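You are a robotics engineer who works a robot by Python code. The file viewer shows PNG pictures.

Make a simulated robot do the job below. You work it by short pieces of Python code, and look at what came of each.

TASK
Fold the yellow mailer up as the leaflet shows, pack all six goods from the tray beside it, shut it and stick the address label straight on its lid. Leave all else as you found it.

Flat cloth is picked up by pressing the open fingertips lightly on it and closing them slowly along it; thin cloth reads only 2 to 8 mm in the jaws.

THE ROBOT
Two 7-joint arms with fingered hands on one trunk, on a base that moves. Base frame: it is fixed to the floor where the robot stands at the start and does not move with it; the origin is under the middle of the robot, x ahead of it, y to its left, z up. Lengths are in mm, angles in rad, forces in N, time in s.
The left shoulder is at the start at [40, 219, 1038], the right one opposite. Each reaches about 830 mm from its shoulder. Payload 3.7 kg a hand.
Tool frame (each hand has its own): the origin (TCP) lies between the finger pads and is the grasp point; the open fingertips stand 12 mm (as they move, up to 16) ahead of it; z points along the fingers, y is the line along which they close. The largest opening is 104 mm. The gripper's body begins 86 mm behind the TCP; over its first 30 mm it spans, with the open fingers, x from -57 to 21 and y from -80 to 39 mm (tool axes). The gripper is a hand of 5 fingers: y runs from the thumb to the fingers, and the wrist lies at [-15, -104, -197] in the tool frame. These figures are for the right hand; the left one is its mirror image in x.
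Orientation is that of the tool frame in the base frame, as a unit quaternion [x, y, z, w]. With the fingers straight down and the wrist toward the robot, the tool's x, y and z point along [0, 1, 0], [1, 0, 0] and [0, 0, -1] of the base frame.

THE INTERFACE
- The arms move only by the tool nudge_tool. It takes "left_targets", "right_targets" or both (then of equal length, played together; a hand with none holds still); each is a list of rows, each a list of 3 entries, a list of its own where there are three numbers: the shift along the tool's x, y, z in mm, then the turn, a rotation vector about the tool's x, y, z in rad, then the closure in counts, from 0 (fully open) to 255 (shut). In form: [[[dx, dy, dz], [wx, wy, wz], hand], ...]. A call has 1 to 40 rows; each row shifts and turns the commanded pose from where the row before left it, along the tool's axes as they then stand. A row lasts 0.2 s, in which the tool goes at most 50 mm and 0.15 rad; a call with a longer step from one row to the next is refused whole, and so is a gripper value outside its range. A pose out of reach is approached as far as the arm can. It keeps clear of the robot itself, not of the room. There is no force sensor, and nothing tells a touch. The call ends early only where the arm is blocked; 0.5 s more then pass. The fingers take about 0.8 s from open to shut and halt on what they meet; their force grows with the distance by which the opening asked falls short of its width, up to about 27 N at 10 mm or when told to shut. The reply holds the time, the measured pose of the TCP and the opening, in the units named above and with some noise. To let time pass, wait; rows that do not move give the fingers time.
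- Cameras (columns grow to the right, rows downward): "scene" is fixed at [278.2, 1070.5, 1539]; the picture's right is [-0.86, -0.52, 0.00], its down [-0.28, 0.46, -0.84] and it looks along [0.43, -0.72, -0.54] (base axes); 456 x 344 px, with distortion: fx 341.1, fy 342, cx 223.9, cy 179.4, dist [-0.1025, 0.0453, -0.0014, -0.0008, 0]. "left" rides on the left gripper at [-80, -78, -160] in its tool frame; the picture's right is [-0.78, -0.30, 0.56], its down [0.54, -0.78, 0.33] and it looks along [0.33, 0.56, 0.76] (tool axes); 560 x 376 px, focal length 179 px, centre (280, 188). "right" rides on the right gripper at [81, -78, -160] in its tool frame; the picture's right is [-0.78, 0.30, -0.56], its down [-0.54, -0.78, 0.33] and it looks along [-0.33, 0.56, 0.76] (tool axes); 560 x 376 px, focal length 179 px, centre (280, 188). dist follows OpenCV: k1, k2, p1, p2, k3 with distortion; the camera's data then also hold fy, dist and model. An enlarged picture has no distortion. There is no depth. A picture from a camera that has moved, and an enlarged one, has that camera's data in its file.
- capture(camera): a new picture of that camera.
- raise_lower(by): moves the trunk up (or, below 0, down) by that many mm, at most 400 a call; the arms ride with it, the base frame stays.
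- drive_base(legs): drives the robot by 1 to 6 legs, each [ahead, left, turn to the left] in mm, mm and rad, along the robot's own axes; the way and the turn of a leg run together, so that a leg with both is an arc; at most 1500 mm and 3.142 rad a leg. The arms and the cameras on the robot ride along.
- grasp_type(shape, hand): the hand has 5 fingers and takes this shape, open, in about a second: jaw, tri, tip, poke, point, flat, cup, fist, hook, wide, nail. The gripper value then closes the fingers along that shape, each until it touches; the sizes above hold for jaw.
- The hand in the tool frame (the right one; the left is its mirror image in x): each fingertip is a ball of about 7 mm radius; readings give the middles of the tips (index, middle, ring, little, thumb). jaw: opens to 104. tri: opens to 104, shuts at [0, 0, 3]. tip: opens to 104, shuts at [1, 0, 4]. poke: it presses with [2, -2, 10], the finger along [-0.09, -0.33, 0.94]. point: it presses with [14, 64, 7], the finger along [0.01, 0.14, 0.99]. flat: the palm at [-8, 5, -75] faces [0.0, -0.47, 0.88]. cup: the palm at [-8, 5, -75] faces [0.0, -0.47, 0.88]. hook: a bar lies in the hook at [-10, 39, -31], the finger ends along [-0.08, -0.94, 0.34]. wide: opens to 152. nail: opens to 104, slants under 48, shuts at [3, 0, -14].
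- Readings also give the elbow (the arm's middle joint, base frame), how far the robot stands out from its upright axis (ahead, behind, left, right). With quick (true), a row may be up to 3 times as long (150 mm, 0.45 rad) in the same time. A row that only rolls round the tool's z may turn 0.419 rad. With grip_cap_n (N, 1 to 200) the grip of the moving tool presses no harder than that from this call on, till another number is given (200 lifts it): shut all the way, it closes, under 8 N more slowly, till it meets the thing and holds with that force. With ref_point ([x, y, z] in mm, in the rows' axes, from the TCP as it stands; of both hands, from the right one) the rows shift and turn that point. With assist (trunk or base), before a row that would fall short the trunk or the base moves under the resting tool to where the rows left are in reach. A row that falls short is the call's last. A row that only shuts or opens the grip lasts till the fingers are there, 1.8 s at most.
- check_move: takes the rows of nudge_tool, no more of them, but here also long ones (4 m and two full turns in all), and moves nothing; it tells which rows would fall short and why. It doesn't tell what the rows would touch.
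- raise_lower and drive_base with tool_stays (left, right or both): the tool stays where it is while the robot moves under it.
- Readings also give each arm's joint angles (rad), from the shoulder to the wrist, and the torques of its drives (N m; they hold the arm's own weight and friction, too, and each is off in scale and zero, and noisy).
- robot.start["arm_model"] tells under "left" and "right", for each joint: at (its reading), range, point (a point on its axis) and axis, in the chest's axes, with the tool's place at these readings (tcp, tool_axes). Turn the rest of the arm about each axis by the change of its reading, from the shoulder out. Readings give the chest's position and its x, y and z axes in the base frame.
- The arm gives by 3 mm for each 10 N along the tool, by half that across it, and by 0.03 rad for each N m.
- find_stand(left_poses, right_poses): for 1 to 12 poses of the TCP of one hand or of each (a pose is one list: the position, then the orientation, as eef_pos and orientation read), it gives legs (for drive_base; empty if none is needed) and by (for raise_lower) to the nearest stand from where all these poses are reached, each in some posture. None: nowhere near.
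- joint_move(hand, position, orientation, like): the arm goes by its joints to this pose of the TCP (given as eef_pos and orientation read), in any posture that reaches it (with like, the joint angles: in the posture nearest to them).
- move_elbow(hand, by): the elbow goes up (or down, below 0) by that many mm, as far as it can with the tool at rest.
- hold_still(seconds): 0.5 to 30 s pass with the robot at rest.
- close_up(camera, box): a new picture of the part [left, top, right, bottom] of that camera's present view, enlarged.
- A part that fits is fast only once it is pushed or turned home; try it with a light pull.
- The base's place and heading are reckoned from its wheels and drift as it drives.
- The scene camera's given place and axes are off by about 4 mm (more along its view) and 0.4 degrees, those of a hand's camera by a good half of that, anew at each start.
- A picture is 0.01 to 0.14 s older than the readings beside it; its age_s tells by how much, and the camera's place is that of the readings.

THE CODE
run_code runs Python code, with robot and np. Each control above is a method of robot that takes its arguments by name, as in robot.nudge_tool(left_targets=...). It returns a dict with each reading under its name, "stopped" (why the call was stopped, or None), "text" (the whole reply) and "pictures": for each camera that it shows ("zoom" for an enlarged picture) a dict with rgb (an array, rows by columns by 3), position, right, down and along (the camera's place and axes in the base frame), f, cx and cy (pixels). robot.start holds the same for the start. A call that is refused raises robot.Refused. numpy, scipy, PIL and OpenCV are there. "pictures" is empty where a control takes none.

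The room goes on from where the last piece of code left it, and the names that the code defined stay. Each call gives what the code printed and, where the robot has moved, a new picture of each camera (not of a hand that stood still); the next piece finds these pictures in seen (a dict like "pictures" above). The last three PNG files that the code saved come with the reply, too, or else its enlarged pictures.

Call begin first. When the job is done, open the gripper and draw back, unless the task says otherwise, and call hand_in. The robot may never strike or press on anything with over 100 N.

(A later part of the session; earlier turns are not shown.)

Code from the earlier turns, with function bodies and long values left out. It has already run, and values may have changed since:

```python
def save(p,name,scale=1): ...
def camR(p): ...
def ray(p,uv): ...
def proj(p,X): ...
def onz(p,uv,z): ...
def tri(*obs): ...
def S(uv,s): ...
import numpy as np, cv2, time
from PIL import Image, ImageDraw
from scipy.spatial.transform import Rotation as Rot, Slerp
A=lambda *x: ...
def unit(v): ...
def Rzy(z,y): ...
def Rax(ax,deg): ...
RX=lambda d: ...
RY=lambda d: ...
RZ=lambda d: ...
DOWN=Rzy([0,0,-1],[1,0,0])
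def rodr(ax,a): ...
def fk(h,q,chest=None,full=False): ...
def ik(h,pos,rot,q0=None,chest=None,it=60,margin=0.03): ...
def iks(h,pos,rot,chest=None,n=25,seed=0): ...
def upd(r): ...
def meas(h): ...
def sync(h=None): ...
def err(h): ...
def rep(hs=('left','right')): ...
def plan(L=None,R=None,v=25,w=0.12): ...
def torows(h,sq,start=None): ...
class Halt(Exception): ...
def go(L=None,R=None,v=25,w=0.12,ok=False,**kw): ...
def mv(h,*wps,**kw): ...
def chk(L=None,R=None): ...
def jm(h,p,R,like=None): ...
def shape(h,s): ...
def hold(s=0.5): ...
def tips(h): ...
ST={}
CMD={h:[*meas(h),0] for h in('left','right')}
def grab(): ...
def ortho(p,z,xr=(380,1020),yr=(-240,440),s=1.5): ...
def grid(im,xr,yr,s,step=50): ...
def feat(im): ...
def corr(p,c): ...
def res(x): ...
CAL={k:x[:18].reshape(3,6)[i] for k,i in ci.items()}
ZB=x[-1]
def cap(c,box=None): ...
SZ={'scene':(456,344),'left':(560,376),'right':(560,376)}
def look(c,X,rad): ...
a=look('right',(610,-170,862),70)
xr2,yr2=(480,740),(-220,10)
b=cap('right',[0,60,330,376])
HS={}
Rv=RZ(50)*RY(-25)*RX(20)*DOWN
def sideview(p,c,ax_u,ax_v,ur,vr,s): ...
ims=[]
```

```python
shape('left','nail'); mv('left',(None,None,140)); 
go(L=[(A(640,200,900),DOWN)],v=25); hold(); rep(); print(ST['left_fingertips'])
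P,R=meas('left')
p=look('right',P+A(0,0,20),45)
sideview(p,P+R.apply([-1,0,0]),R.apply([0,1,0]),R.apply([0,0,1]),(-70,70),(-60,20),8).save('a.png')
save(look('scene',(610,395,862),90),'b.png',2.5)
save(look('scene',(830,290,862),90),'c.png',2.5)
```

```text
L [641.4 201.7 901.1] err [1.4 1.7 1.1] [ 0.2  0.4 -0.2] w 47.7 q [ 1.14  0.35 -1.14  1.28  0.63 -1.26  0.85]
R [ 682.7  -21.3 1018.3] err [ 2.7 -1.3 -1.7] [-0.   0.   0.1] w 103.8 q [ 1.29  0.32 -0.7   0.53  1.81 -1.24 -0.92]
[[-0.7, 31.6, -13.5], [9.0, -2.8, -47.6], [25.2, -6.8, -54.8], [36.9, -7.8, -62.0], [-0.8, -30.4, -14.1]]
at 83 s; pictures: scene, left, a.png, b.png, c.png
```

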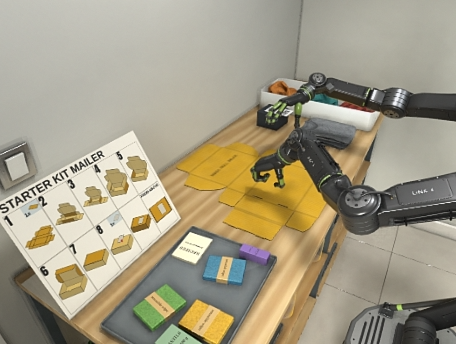

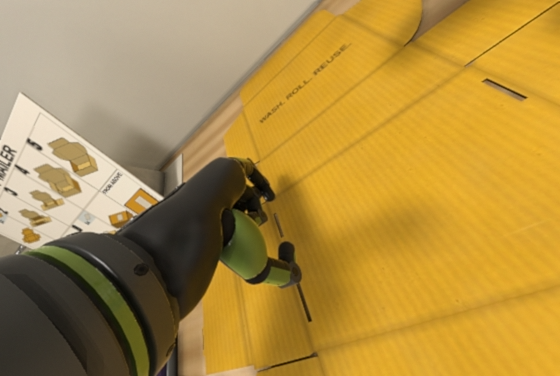

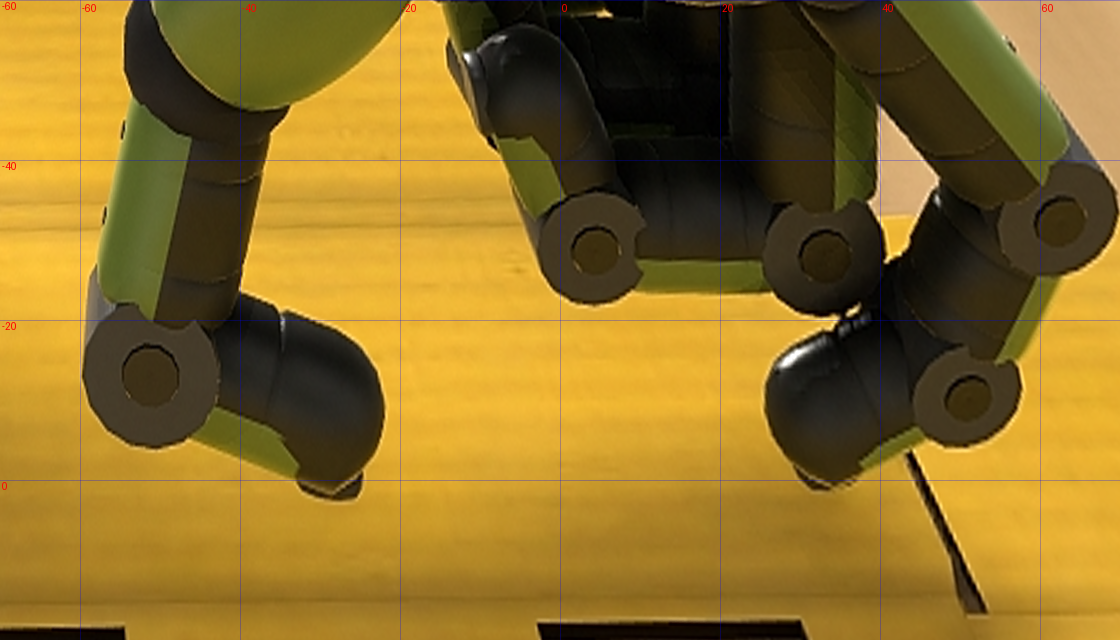

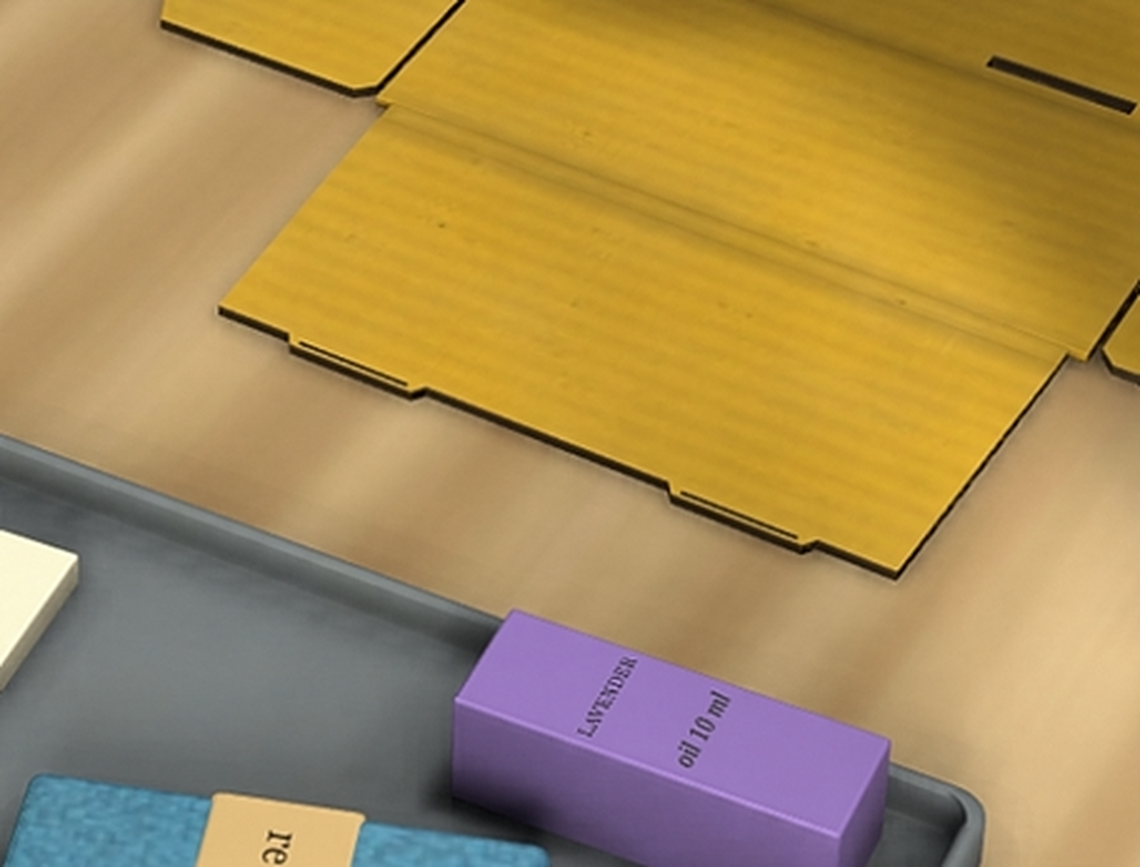

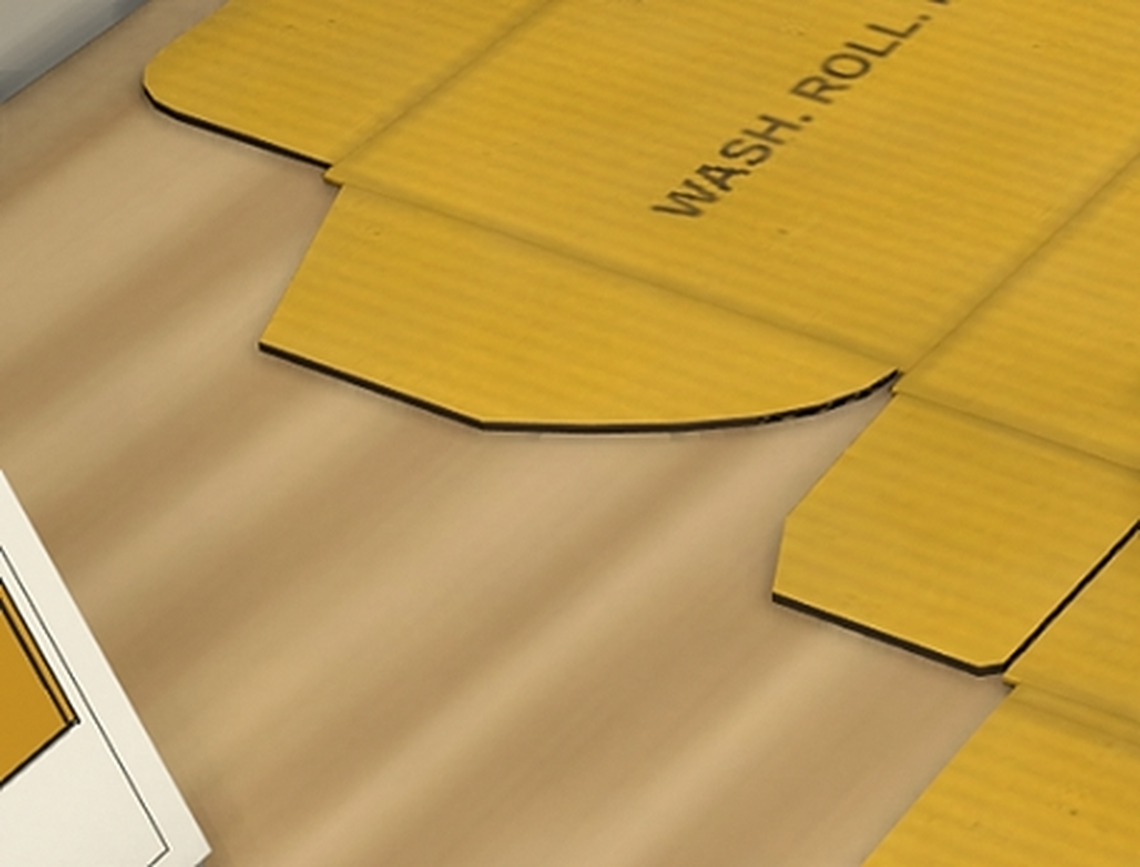

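```python
lib2=r'''
def avg(h,n=4):
    P=[];Q=[]
    for i in range(n):
        hold(0.5); p,R=meas(h); P.append(p); Q.append(R.as_quat())
    return np.mean(P,0),Rot.from_quat(Q).mean()
def resync(hs=('left','right'),n=6):
    P={h:[] for h in hs};Q={h:[] for h in hs}
    for i in range(n):
        hold(0.5)
        for h in hs: p,R=meas(h); P[h].append(p); Q[h].append(R.as_quat())
    for h in hs:
        p=np.mean(P[h],0); print(h,'resync',(p-CMD[h][0]).round(1),'sd',np.std(P[h],0).round(2)); CMD[h][0]=p; CMD[h][1]=Rot.from_quat(Q[h]).mean()
def mir(h,v):
    v=np.array(v,float)
    if h=='left': v[...,0]*=-1
    return v
def at(X,R,off): return A(X)-R.apply(off)
def jac(h):
    p,R,P,Ax=fk(h,ST[h+'_joint angles'],None,True); return np.cross(Ax,p-P)/1000
def tau(h): return A(ST[h+'_joint torques'])
def force(h,t0): return -np.linalg.lstsq(jac(h),tau(h)-t0,rcond=None)[0]
SG={'left':1,'right':-1}
'''
open('lib2.py','w').write(lib2); exec(lib2)
go(L=[(A(660,280,960),DOWN,0)],R=[(A(660,-80,1000),DOWN)],v=30)
shape('left','poke'); shape('right','poke')
go(L=[(A(674,273,890),DOWN)],R=[(A(674,-67,890),DOWN)],v=20); resync()
go(L=[(A(674,273,879),DOWN)],R=[(A(674,-67,879),DOWN)],v=5); hold()
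t0={h:tau(h) for h in CMD}
for z in (877,875,873,872,871,870):
    go(L=[(A(674,273,z),DOWN)],R=[(A(674,-67,z),DOWN)],v=5); hold()
    print(z,[(err(h)[0].round(1),force(h,t0[h]).round(1),ST[h+'_fingertips'][0]) for h in CMD])
```

```text
left resync [ 0.1  1.8 -2. ] sd [0.   0.   0.04]
right resync [-1.3 -0.7 -1.4] sd [0.04 0.04 0.07]
877 [(array([1.1, 0.5, 1.2]), array([-0.5,  0. , -0.6]), [-1.2, 0.4, 2.2]), (array([ 0. , -0.2,  0. ]), array([-0.9, -1.2,  0.4]), [1.7, -0.5, 3.6])]
875 [(array([2.4, 1.4, 1.7]), array([-1.4, -0.3,  0.3]), [-1.2, 0.4, 2.2]), (array([1.3, 0.7, 1.8]), array([ 0.9,  0. , -0.7]), [1.7, -0.5, 3.6])]
873 [(array([0.7, 0.9, 1.1]), array([-1.3,  0.8,  0.6]), [-1.2, 0.4, 2.2]), (array([0. , 0.9, 0.4]), array([-0.3, -1.2, -0.2]), [1.7, -0.5, 3.6])]
872 [(array([1.9, 0.8, 2.7]), array([-2.5,  0.8,  1.7]), [-3.3, -0.4, 2.6]), (array([-1. , -0.1,  3.2]), array([-2.2, -1.3,  3.1]), [2.9, -0.2, 3.5])]
871 [(array([1.4, 0.7, 3.1]), array([0.1, 0.6, 2.8]), [-2.4, -0.2, 2.9]), (array([-0.6, -0.1,  4.2]), array([-1.7, -0.7,  4. ]), [2.9, -0.2, 3.5])]
870 [(array([1.4, 0.7, 4.2]), array([-3.4,  0.5,  5.4]), [-2.4, -0.2, 2.9]), (array([1.7, 0.6, 3.5]), array([-1.8, -1. ,  6.6]), [2.4, 1.1, 2.8])]
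at 102 s; pictures: scene, right, left
```

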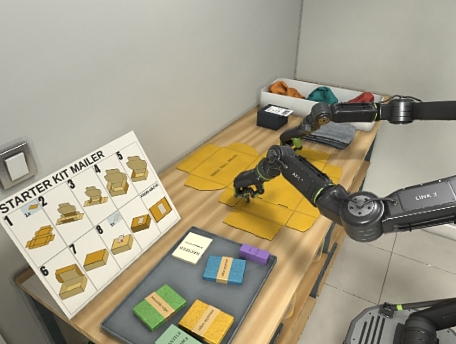

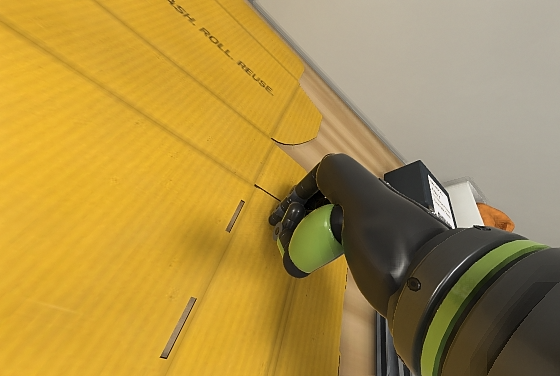

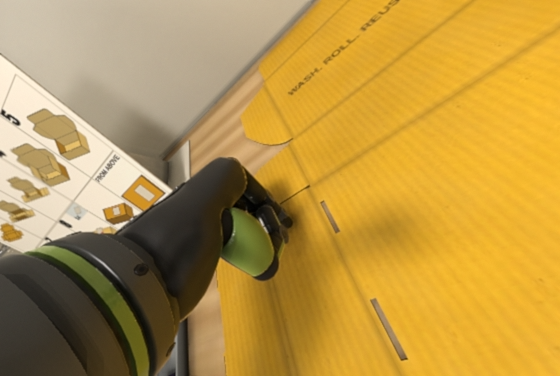

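```python
CMD['left'][0]=CMD['left'][0]+A(1.4,.9,1.3); CMD['right'][0]=CMD['right'][0]+A(.4,.5,.7)
go(L=[(CMD['left'][0]+A(-110,0,0),)],R=[(CMD['right'][0]+A(-110,0,0),)],v=8); hold()
print([(err(h)[0].round(1),force(h,t0[h]).round(1)) for h in CMD])
go(L=[(CMD['left'][0]+A(0,0,20),),(A(520,330,1020),)],R=[(CMD['right'][0]+A(0,0,20),),(A(520,-130,1020),)],v=20); hold(); rep()
lib3=r'''
ZT=861.0; TH=2.2
PAN={ # name: parent, hinge point (u,v), hinge axis (u,v), polygon
'base':(None,None,None,[(-86.5,-133.5),(86.5,-133.5),(86.5,133.5),(-86.5,133.5)]),
'F':('base',(-86.5,0),(0,1),[(-86.5,-130.5),(-86.5,130.5),(-163,130.5),(-163,-130.5)]),
'B':('base',(86.5,0),(0,-1),[(86.5,-130.5),(165,-130.5),(165,130.5),(86.5,130.5)]),
'lid':('B',(165,0),(0,-1),[(165,-121.5),(334,-121.5),(334,121.5),(165,121.5)]),
'tuck':('lid',(334,0),(0,-1),[(334,-118),(390,-118),(401,-113),(405,-102),(405,102),(401,113),(390,118),(334,118)])}
for n,s in(('L',1),('R',-1)):
    f=lambda P:[(u,s*v) for u,v in P]
    PAN['eF'+n]=('F',(0,s*130.5),(s,0),f([(-89.5,130.5),(-89.5,209),(-93,212.5),(-145,212.5),(-157,186),(-161,130.5)]))
    PAN['eB'+n]=('B',(0,s*130.5),(s,0),f([(89.5,130.5),(89.5,209),(93,212.5),(146,212.5),(159,186),(163,130.5)]))
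    PAN['w'+n]=('lid',(0,s*121.5),(s,0),f([(168,121.5),(172,140),(188,160),(212,178),(238,190.5),(303,190.5),(327,121.5)]))
    PAN['o'+n]=('base',(0,s*133.5),(s,0),f([(-87,133.5),(87,133.5),(87,212.5),(-87,212.5)]))
    PAN['s'+n]=('o'+n,(0,s*212.5),(s,0),f([(-84,212.5),(84,212.5),(84,218.5),(-84,218.5)]))
    PAN['i'+n]=('s'+n,(0,s*218.5),(s,0),f([(-84,218.5),(84,218.5),(80.5,294.5),(-80.5,294.5)]))
BX=dict(x=504.,y=103.,yaw=0.,**{k:0. for k in PAN if k!='base'})
def xf(n,b=None):
    b=BX if b is None else b
    if n=='base': return RZ(b['yaw']).as_matrix(),A(b['x'],b['y'],ZT+TH/2)
    par,hp,ax,_=PAN[n]; R,t=xf(par,b); Q=rodr(A(ax[0],ax[1],0),np.radians(b[n])); h=A(hp[0],hp[1],0)
    return R@Q,t+R@(h-Q@h)
def pp(n,u,v,w=0,b=None,**kw):
    b=dict(BX if b is None else b,**kw); R,t=xf(n,b); return R@A(u,v,w)+t
def bw(u,v,z):
    return A(BX['x'],BX['y'],ZT)+RZ(BX['yaw']).apply([u,v,z])
def poly(n,b=None):
    R,t=xf(n,b); P=np.array(PAN[n][3],float); return np.c_[P,np.zeros(len(P))]@R.T+t
def over(p,s=2,b=None,pts=None,only=None):
    I=Image.fromarray(p['rgb']); I=I.resize((int(I.width*s),int(I.height*s)),Image.LANCZOS); d=ImageDraw.Draw(I,'RGBA')
    for n in (only or PAN):
        P=poly(n,b)
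        for a,c in zip(P,np.roll(P,-1,0)):
            uv=proj(p,a+np.linspace(0,1,8)[:,None]*(c-a))
            if (uv<-5e3).any(): continue
            d.line([tuple((x+.5)*s-.5) for x in uv],fill=(0,60,255,150),width=1)
    if pts is not None:
        for u,v in (proj(p,np.array(pts))+.5)*s-.5: d.ellipse([u-3,v-3,u+3,v+3],outline=(255,0,0))
    return I
def show(c=None,rad=330,ov=True,hands=('left','right')):
    global PS
    PS={'scene':look('scene',bw(40,0,60) if c is None else c,rad*0.75)}
    (over(PS['scene'],2.5) if ov else Image.fromarray(PS['scene']['rgb']).resize((1140,867),Image.LANCZOS)).save('s.png')
    for h in hands:
        PS[h]=cap(h); (over(PS[h],2) if ov else Image.fromarray(PS[h]['rgb']).resize((1120,752),Image.LANCZOS)).save(h[0]+'.png')
'''
open('lib3.py','w').write(lib3); exec(lib3)
show()
```

```text
[(array([0.2, 0.1, 2.2]), array([ 1.2, -1.3,  6.3])), (array([0. , 0.3, 4. ]), array([ 1.6, -0.3,  7.1]))]
L [ 518.1  330.4 1020. ] err [-1.9  0.4  0. ] [-0.2  0.1 -0.1] w 0.0 q [ 1.17  0.9  -0.96  1.96  0.93 -1.52  0.87]
R [ 519.9 -128.2 1019.8] err [-0.1  1.8 -0.2] [0.2 0.2 0.3] w 0.0 q [ 1.29  0.95 -1.1   1.96  0.99 -1.45  0.91]
at 109 s; pictures: scene, right, left, s.png, l.png, r.png
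```

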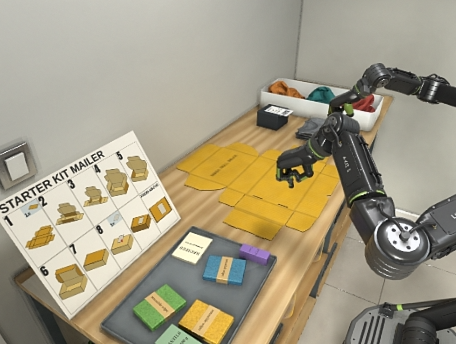

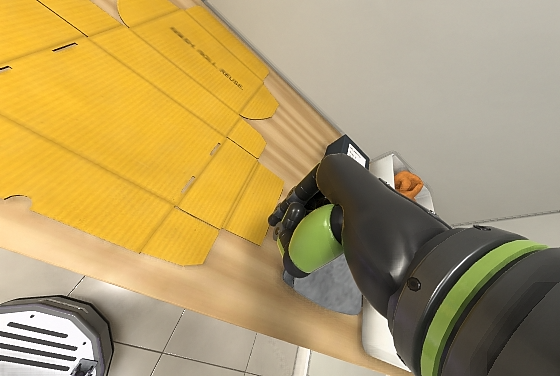

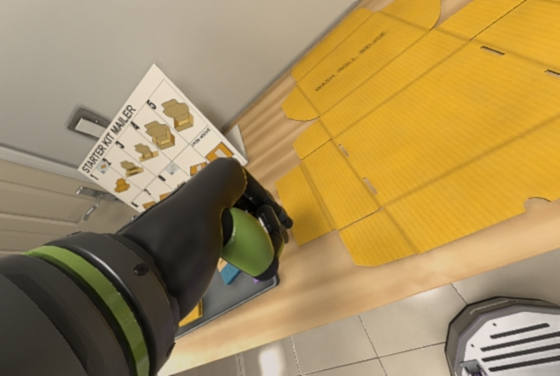

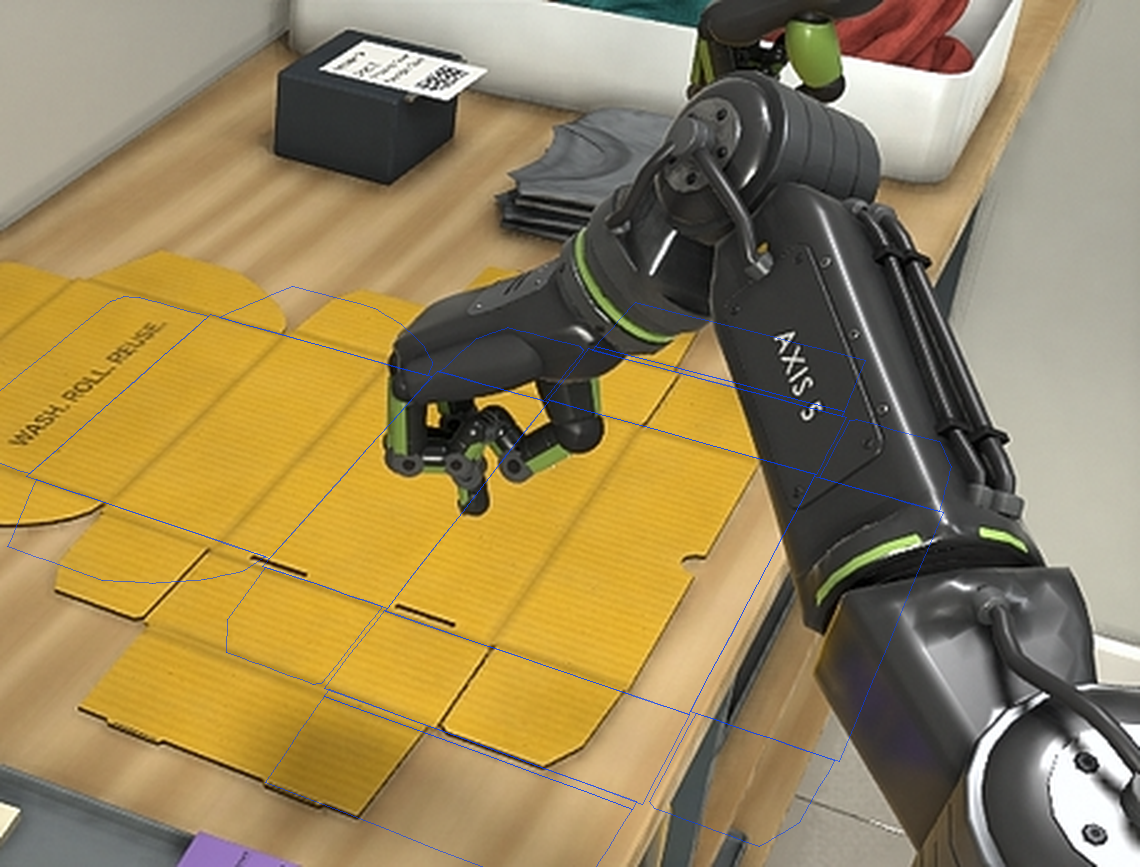

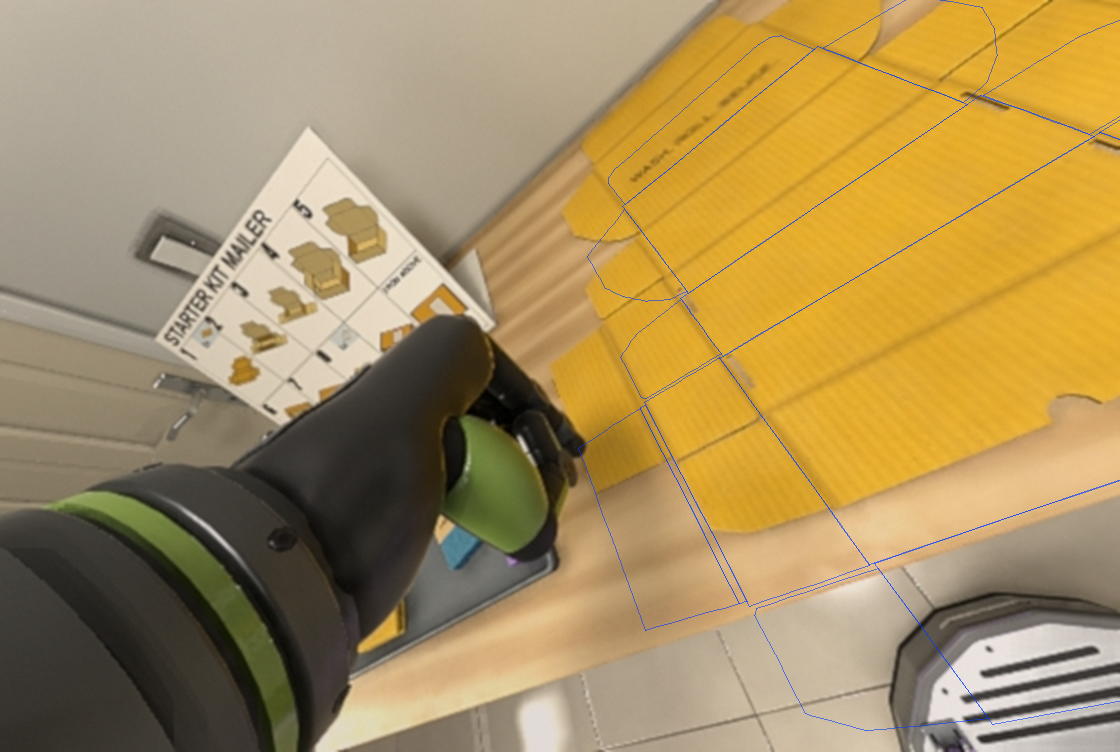

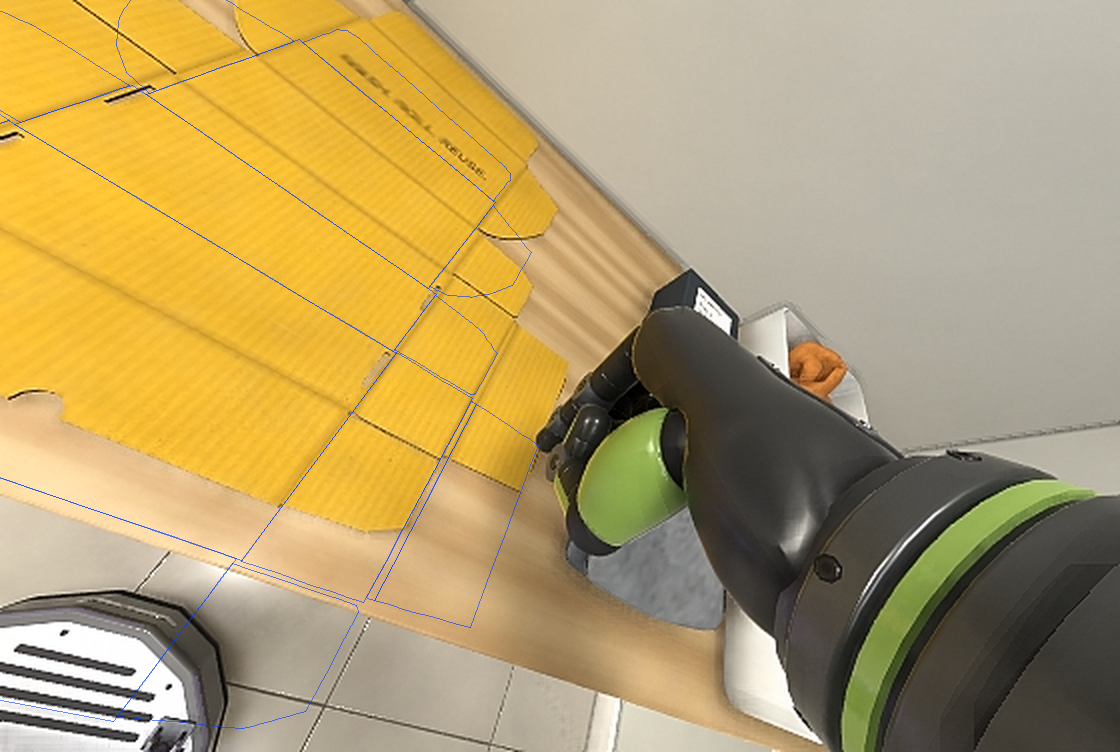

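```python
BX['x']=614.
shape('left','jaw'); shape('right','jaw')
go(L=[(A(620,270,900),DOWN),(A(620,270,879),DOWN)],R=[(A(620,-64,900),DOWN),(A(620,-64,879),DOWN)],v=20); hold()
t0={h:tau(h) for h in CMD}
for z in (875,873,871):
    go(L=[(A(620,270,z),DOWN)],R=[(A(620,-64,z),DOWN)],v=5); hold()
    print(z,[(err(h)[0].round(1),force(h,t0[h]).round(1)) for h in CMD])
print(tips('left'),tips('right'))
go(L=[(CMD['left'][0]+A(-30,0,0),)],R=[(CMD['right'][0]+A(-30,0,0),)],v=5); hold()
print([(err(h)[0].round(1),force(h,t0[h]).round(1)) for h in CMD])
BX['x']=584.; show(hands=('right',))
```

```text
875 [(array([-1.4,  0.1, -1.3]), array([-0.2, -0.6, -0.2])), (array([0.2, 0.3, 2.1]), array([ 0.5, -0. ,  0.3]))]
873 [(array([-0.4, -3.4,  1.8]), array([-2. , -0.7,  2.7])), (array([-0.8,  0.9,  1.1]), array([-2.2, -1.5,  1.4]))]
871 [(array([-0.7, -1.4,  3. ]), array([-2.3,  1.1,  5.2])), (array([-0.6,  1. ,  2.4]), array([ 0.2, -1. ,  4.3]))]
[[678.51  262.494 872.745]
 [678.623 279.986 870.871]
 [678.592 295.605 875.305]
 [675.962 311.083 893.621]
 [560.216 268.89  871.481]] [[ 673.709  -57.141  869.992]
 [ 679.666  -74.123  868.81 ]
 [ 678.069  -89.635  874.477]
 [ 677.082 -105.664  893.148]
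 [ 561.018  -63.762  870.986]]
[(array([ 0.6, -1.1,  3.4]), array([ 4. , -1. ,  3.9])), (array([-0.7,  0.9,  2.3]), array([4.8, 1. , 3.3]))]
at 120 s; pictures: scene, right, left, s.png, r.png
```

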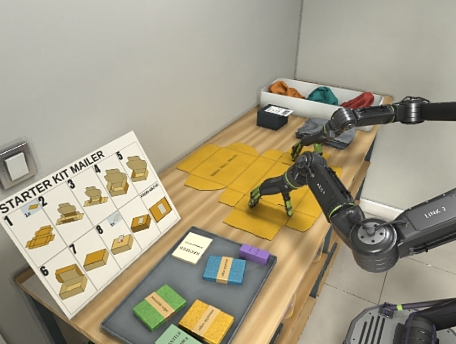

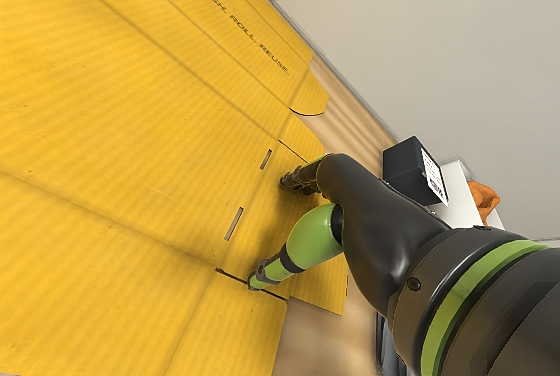

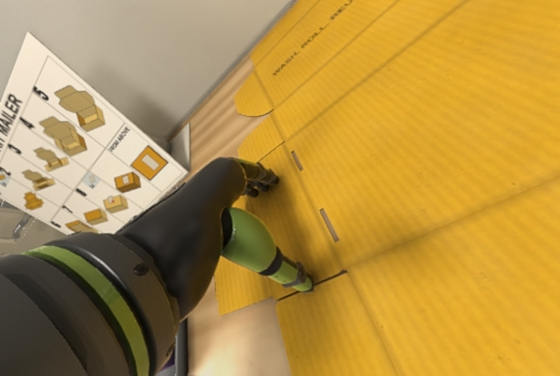

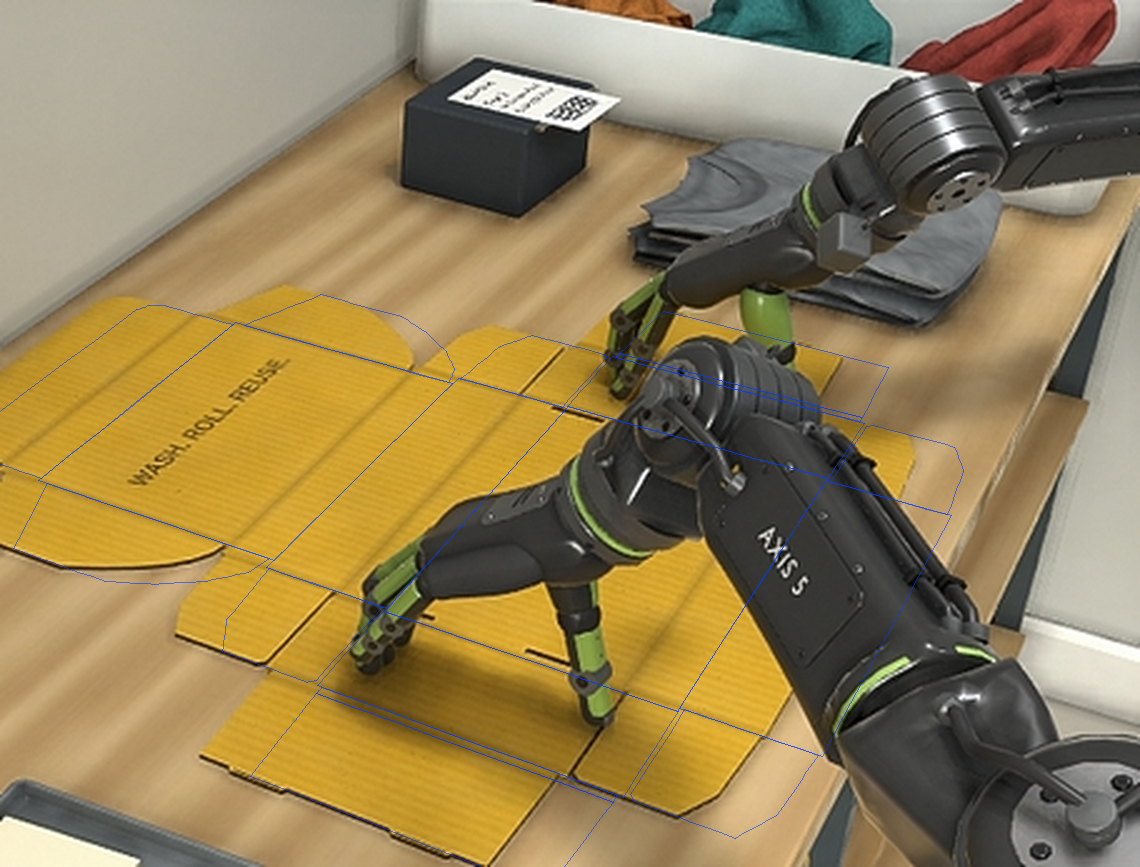

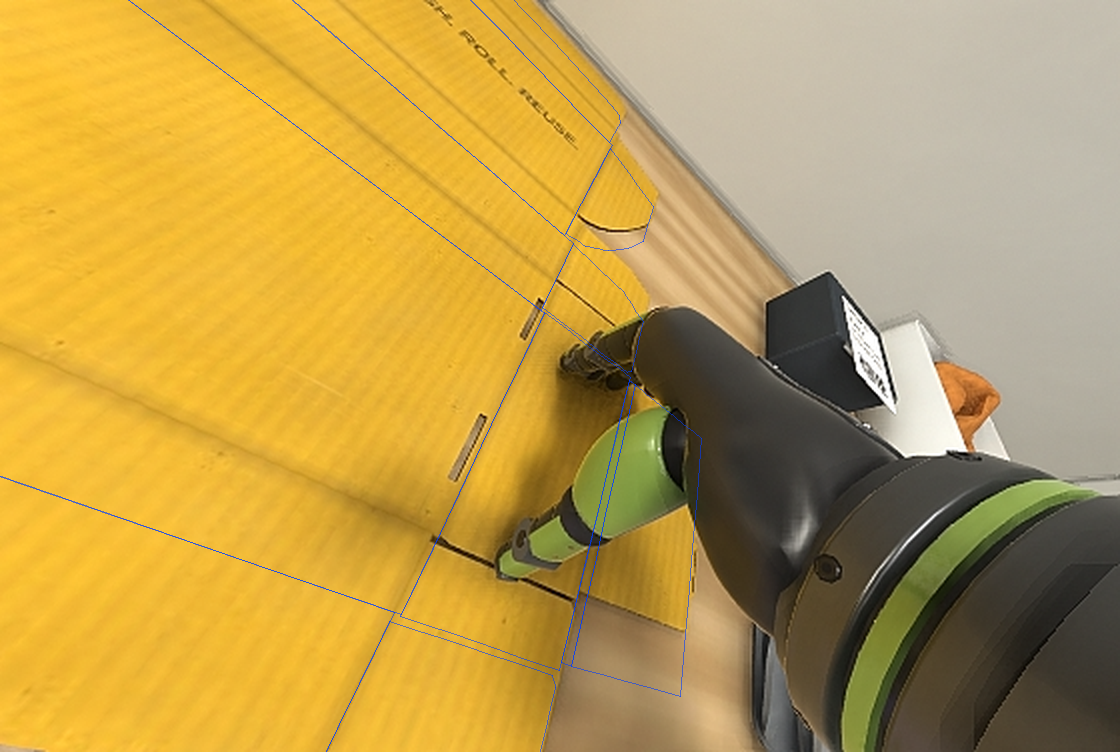

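```python
BX['x']=614.
go(L=[(CMD['left'][0]+A(0,0,30),)],R=[(CMD['right'][0]+A(0,0,40),)],v=15)
shape('right','nail'); mv('right',(None,None,140))
RL=RZ(-35)*DOWN
NT=A(0.8,-26,-5); Rn=RY(-10)*DOWN
go(L=[(A(630,175,900),RL)],R=[(at((440,30,900),Rn,NT),Rn)],v=20)
go(L=[(A(630,175,878),RL)],R=[(at((440,30,868),Rn,NT),Rn)],v=10); hold()
t0={h:tau(h) for h in CMD}
go(L=[(A(630,175,870.5),RL)],v=4); hold(); print(force('left',t0['left']))
for z in (865,863,862,861,860,859):
    mv('right',(at((440,30,z),Rn,NT),),v=3); hold()
    f=force('right',t0['right']); print(z,err('right')[0].round(1),f.round(1),ST['right_fingertips'][4])
    if f[2]>2.5: break
save(look('right',(445,30,865),25),'a.png',2)
save(look('left',(445,30,865),40),'b.png',2)
```

```text
[-0.876  0.845  4.106]
865 [-1.3  0.3  3.1] [0.6 0.3 0.1] [1.5, -31.1, -14.2]
863 [-0.3  0.8  2.5] [-0.2 -1.5  1.1] [1.5, -31.1, -14.2]
862 [-0.5 -0.2  2.3] [ 0.7  0.6 -0.1] [1.5, -31.1, -14.2]
861 [-1.4  0.3  3. ] [-0.7 -1.2  0.8] [1.5, -31.1, -14.2]
860 [-1.3  0.3  4. ] [0.2 0.1 0.7] [1.5, -31.1, -14.2]
859 [-1.2  0.   2. ] [-0.1 -1.   0.6] [1.5, -31.1, -14.2]
at 136 s; pictures: scene, right, left, a.png, b.png
```

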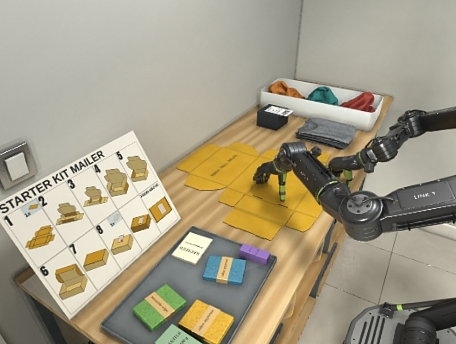

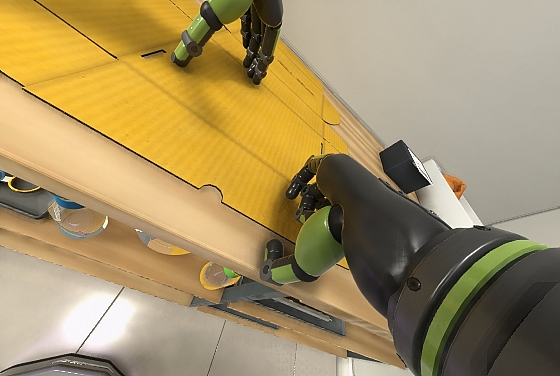

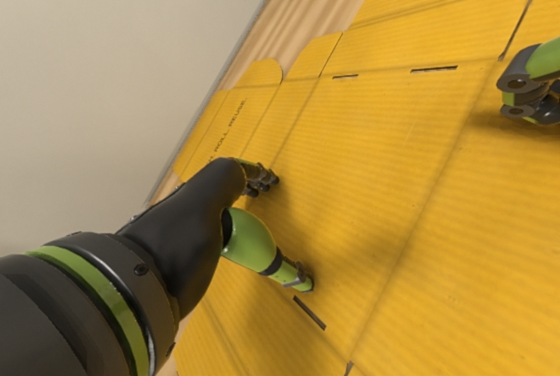

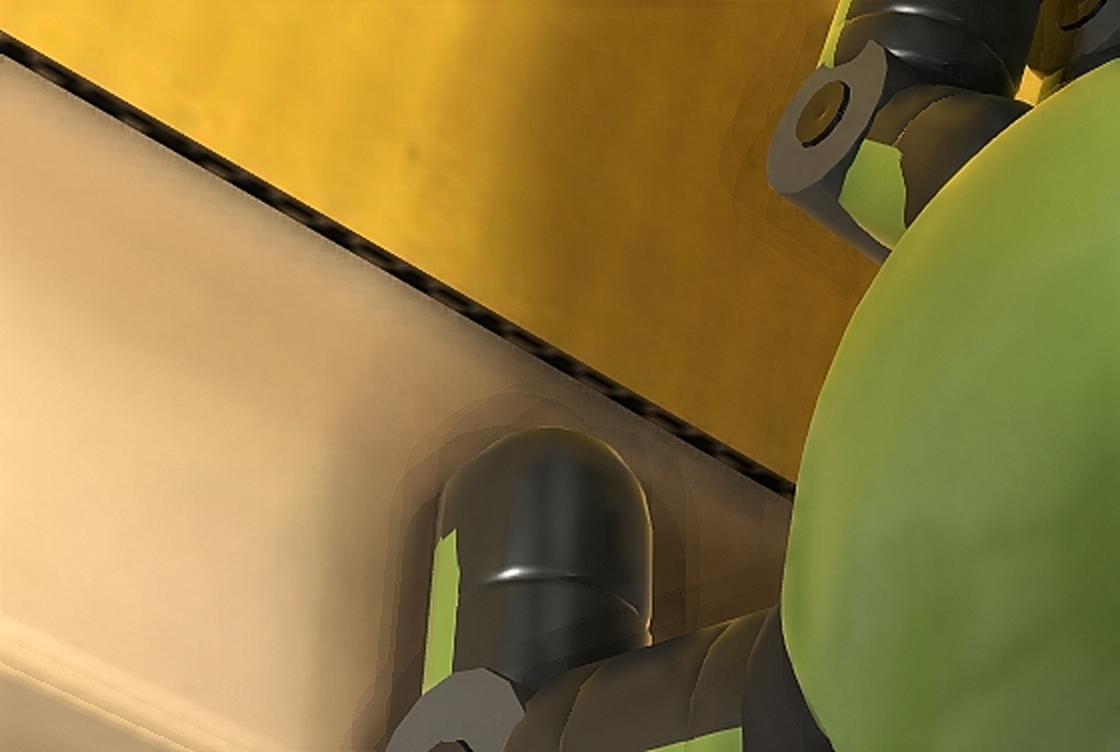

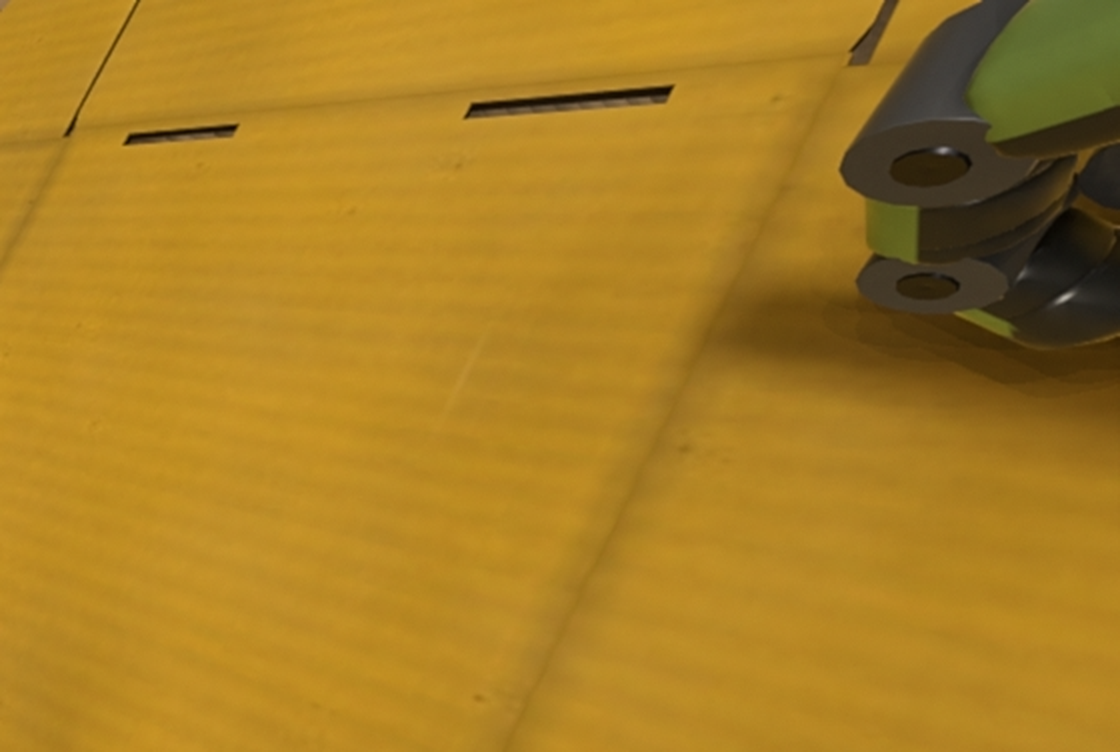

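```python
CMD['right'][0]=CMD['right'][0]+A(-1,0,2.7)
def nailpos(h='right'): return CMD[h][0]+CMD[h][1].apply(mir(h,NT))
print(nailpos())
for k in range(6):
    mv('right',(CMD['right'][0]+A(0,0,-1),),v=3); hold()
    f=force('right',t0['right']); print(nailpos().round(1),err('right')[0].round(1),f.round(1),ST['right_fingertips'][4])
    if f[2]>2.5: break
ims=[]
for k in range(6):
    mv('right',(CMD['right'][0]+A(4 if k<2 else 2,0,0),),v=2); hold()
    f=force('right',t0['right']); print(nailpos().round(1),err('right')[0].round(1),f.round(1),ST['right_fingertips'][4])
    ims.append(look('right',(450,35,865),20)['rgb'])
    if f[0]<-5: break
while len(ims)<6: ims.append(ims[-1]*0)
Image.fromarray(np.vstack([np.hstack(ims[i*3:i*3+3]) for i in range(2)])).save('a.png')
```

```text
[439.   30.  861.7]
[439.   30.  860.7] [-0.2 -2.1 -0.8] [0.1 0.4 0.5] [1.5, -31.1, -14.2]
[439.   30.  859.7] [-0.3 -1.9 -0.1] [-1.3 -1.2  2.9] [1.3, -30.8, -14.7]
[443.   30.  859.7] [-0.3  0.  -0.6] [-0.3 -0.1  3. ] [1.3, -30.8, -14.7]
[447.   30.  859.7] [-0.3  0.9  0.3] [-0.5 -0.1  2.4] [1.3, -30.8, -14.7]
[449.   30.  859.7] [-0.5 -0.7  0.8] [-1.4 -0.9  3.9] [1.5, -30.9, -14.4]
[451.   30.  859.7] [0.8 0.4 0. ] [2.  0.8 0.1] [0.3, -31.8, -14.3]
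[453.   30.  859.7] [-1.4  0.  -0.1] [-3.  -0.6  1.9] [0.9, -30.5, -13.7]
[455.   30.  859.7] [-1.7 -0.7 -0.3] [-3.1 -0.9  2.4] [0.8, -30.8, -15.2]
at 144 s; pictures: scene, right, a.png
```

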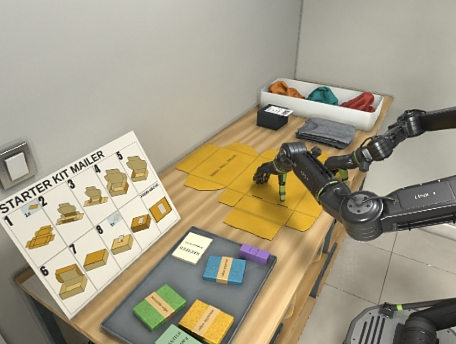

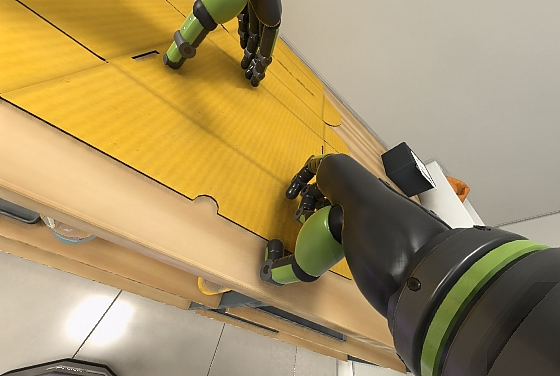

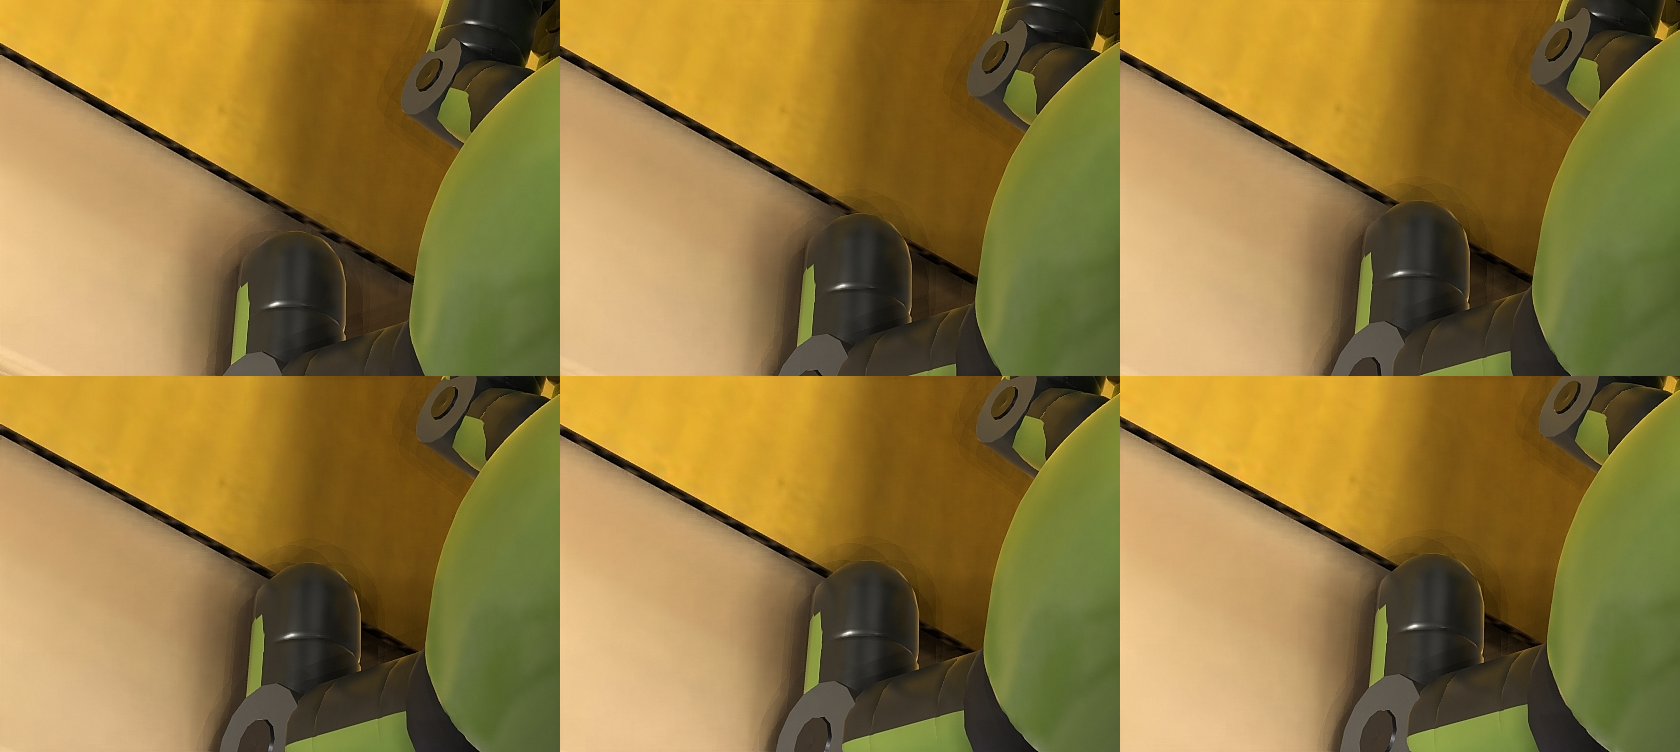

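```python
def arcF(th,r,y=30,x0=527.5,z0=860.5): return A(x0-r*np.cos(np.radians(th)),y,z0+r*np.sin(np.radians(th)))
ims=[]
for th in (3,7,15):
    mv('right',(at(arcF(th,72.5),Rn,NT),),v=2); hold()
    f=force('right',t0['right']); print(nailpos().round(1),err('right')[0].round(1),f.round(1),ST['right_fingertips'][4])
    ims.append(look('right',nailpos(),30)['rgb'])
Image.fromarray(np.hstack(ims)).save('a.png')
```

```text
[455.1  30.  864.3] [ 1.   1.2 -1.6] [-0.7 -0.5  0.6] [1.9, -31.0, -13.3]
[455.5  30.  869.3] [-0.8 -0.1 -2.1] [-0.9 -1.   0.7] [1.9, -31.0, -13.3]
[457.5  30.  879.3] [ 0.2  0.4 -0.5] [-0.6 -0.4  0.1] [1.9, -31.0, -13.3]
at 149 s; pictures: scene, right, a.png
```

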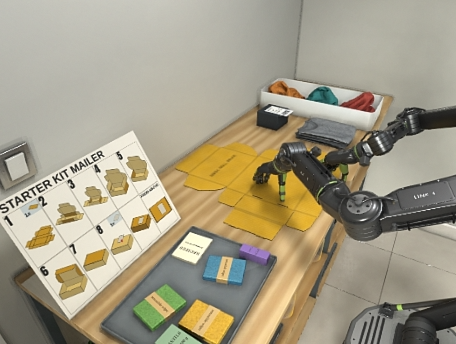

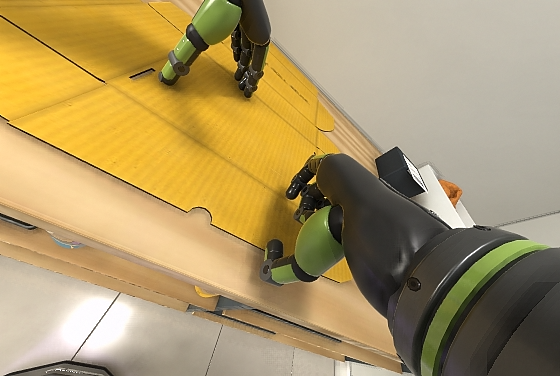

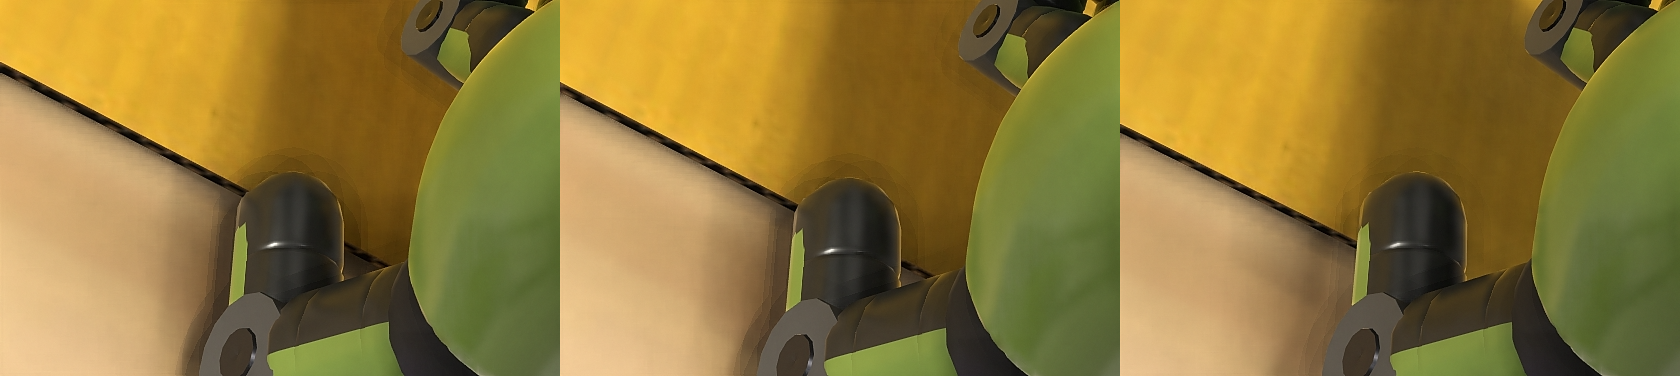

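```python
go(L=[(CMD['left'][0]+A(0,0,30),)],R=[(CMD['right'][0]+A(0,0,30),)],v=15)
shape('left','nail'); mv('left',(None,None,140))
NI=A(0.8,28,-5); Rn2=RY(8)*DOWN
def both(fn,**kw):
    return go(L=fn('left',1),R=fn('right',-1),**kw)
both(lambda h,s:[(at((712,103+s*255,900),Rn2,mir(h,NI)),Rn2)],v=25)
both(lambda h,s:[(at((712,103+s*255,867),Rn2,mir(h,NI)),Rn2)],v=8); hold(); rep()
t0={h:tau(h) for h in CMD}
def touch(h,d=(0,0,-1),fmax=2.2,n=12,step=1.0,vb=False):
    d=unit(d); hold(); t=tau(h)
    for k in range(n):
        mv(h,(CMD[h][0]+d*step,),v=3); hold(); f=force(h,t)
        if vb: print(CMD[h][0].round(1),err(h)[0].round(1),f.round(1))
        if -f@d>fmax: return True
    return False
for h in CMD:
    print(h,touch(h,vb=True),CMD[h][0]+CMD[h][1].apply(mir(h,NI)))
both(lambda h,s:[(CMD[h][0]+A(-45,0,0),)],v=4); hold()
print([(err(h)[0].round(1),force(h,t0[h]).round(1)) for h in CMD])
BX['x']=584.; show()
```

```text
L [682.7 357.2 868.6] err [-0.9 -1.6  2.7] [-0.3 -0.1 -0.1] w 46.8 q [ 1.2   0.44 -1.08  0.82  0.95 -1.08  0.33]
R [ 683.7 -150.6  865.1] err [ 0.1  2.2 -0.8] [0.1 0.2 0.4] w 47.4 q [ 1.23  0.45 -1.16  0.8   1.01 -1.05  0.34]
[683.6 358.8 864.9] [-0.5 -0.4  2.1] [ 1.6 -0.  -1.4]
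[683.6 358.8 863.9] [-1.7 -0.7  1.2] [ 0.3  0.  -0.2]
[683.6 358.8 862.9] [-1.1 -1.1  1.4] [0.6 0.  0.1]
[683.6 358.8 861.9] [-0.2 -2.9  2.3] [ 1.5 -0.4 -1.1]
[683.6 358.8 860.9] [-1.1 -0.9  1.4] [-0.1  0.5 -0.1]
[683.6 358.8 859.9] [-1.8 -0.6  1.6] [ 0.4  0.1 -0.4]
[683.6 358.8 858.9] [-2.4 -1.3  0.9] [ 0.6  0.2 -0.4]
[683.6 358.8 857.9] [-0.7 -1.3 -0.3] [ 1.   0.6 -0.7]
[683.6 358.8 856.9] [-0.4 -1.   0.3] [0.5 0.2 0.2]
[683.6 358.8 855.9] [-1.2 -2.5  1. ] [ 1.8 -0.4  1.2]
[683.6 358.8 854.9] [-1.3 -0.9  3. ] [ 1.7 -1.1  2.6]
left True [712. 358. 856.]
[ 683.6 -152.8  864.9] [ 0.6  1.4 -0.5] [-0.9 -0.2  0.7]
[ 683.6 -152.8  863.9] [ 0.6  1.3 -0.1] [-0.8  0.2  1.4]
[ 683.6 -152.8  862.9] [ 0.   1.1 -0.6] [-0.2  0.   0.2]
[ 683.6 -152.8  861.9] [-0.7  1.2 -0.1] [-1.1 -0.2  1.2]
[ 683.6 -152.8  860.9] [0.1 0.  0.6] [-0.6 -0.4  0.8]
[ 683.6 -152.8  859.9] [ 1.1  1.1 -0.1] [-0.4  0.2  0.5]
[ 683.6 -152.8  858.9] [0.9 1.7 0.4] [0.7 0.6 0.1]
[ 683.6 -152.8  857.9] [ 0.5  0.2 -0. ] [-0.4 -1.2  3.1]
right True [ 712. -152.  859.]
[(array([-1.6, -0.8,  2. ]), array([ 3.4, -0.8,  2. ])), (array([0.7, 1.8, 0.4]), array([1. , 0.7, 3.2]))]
at 183 s; pictures: scene, right, left, s.png, l.png, r.png
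```

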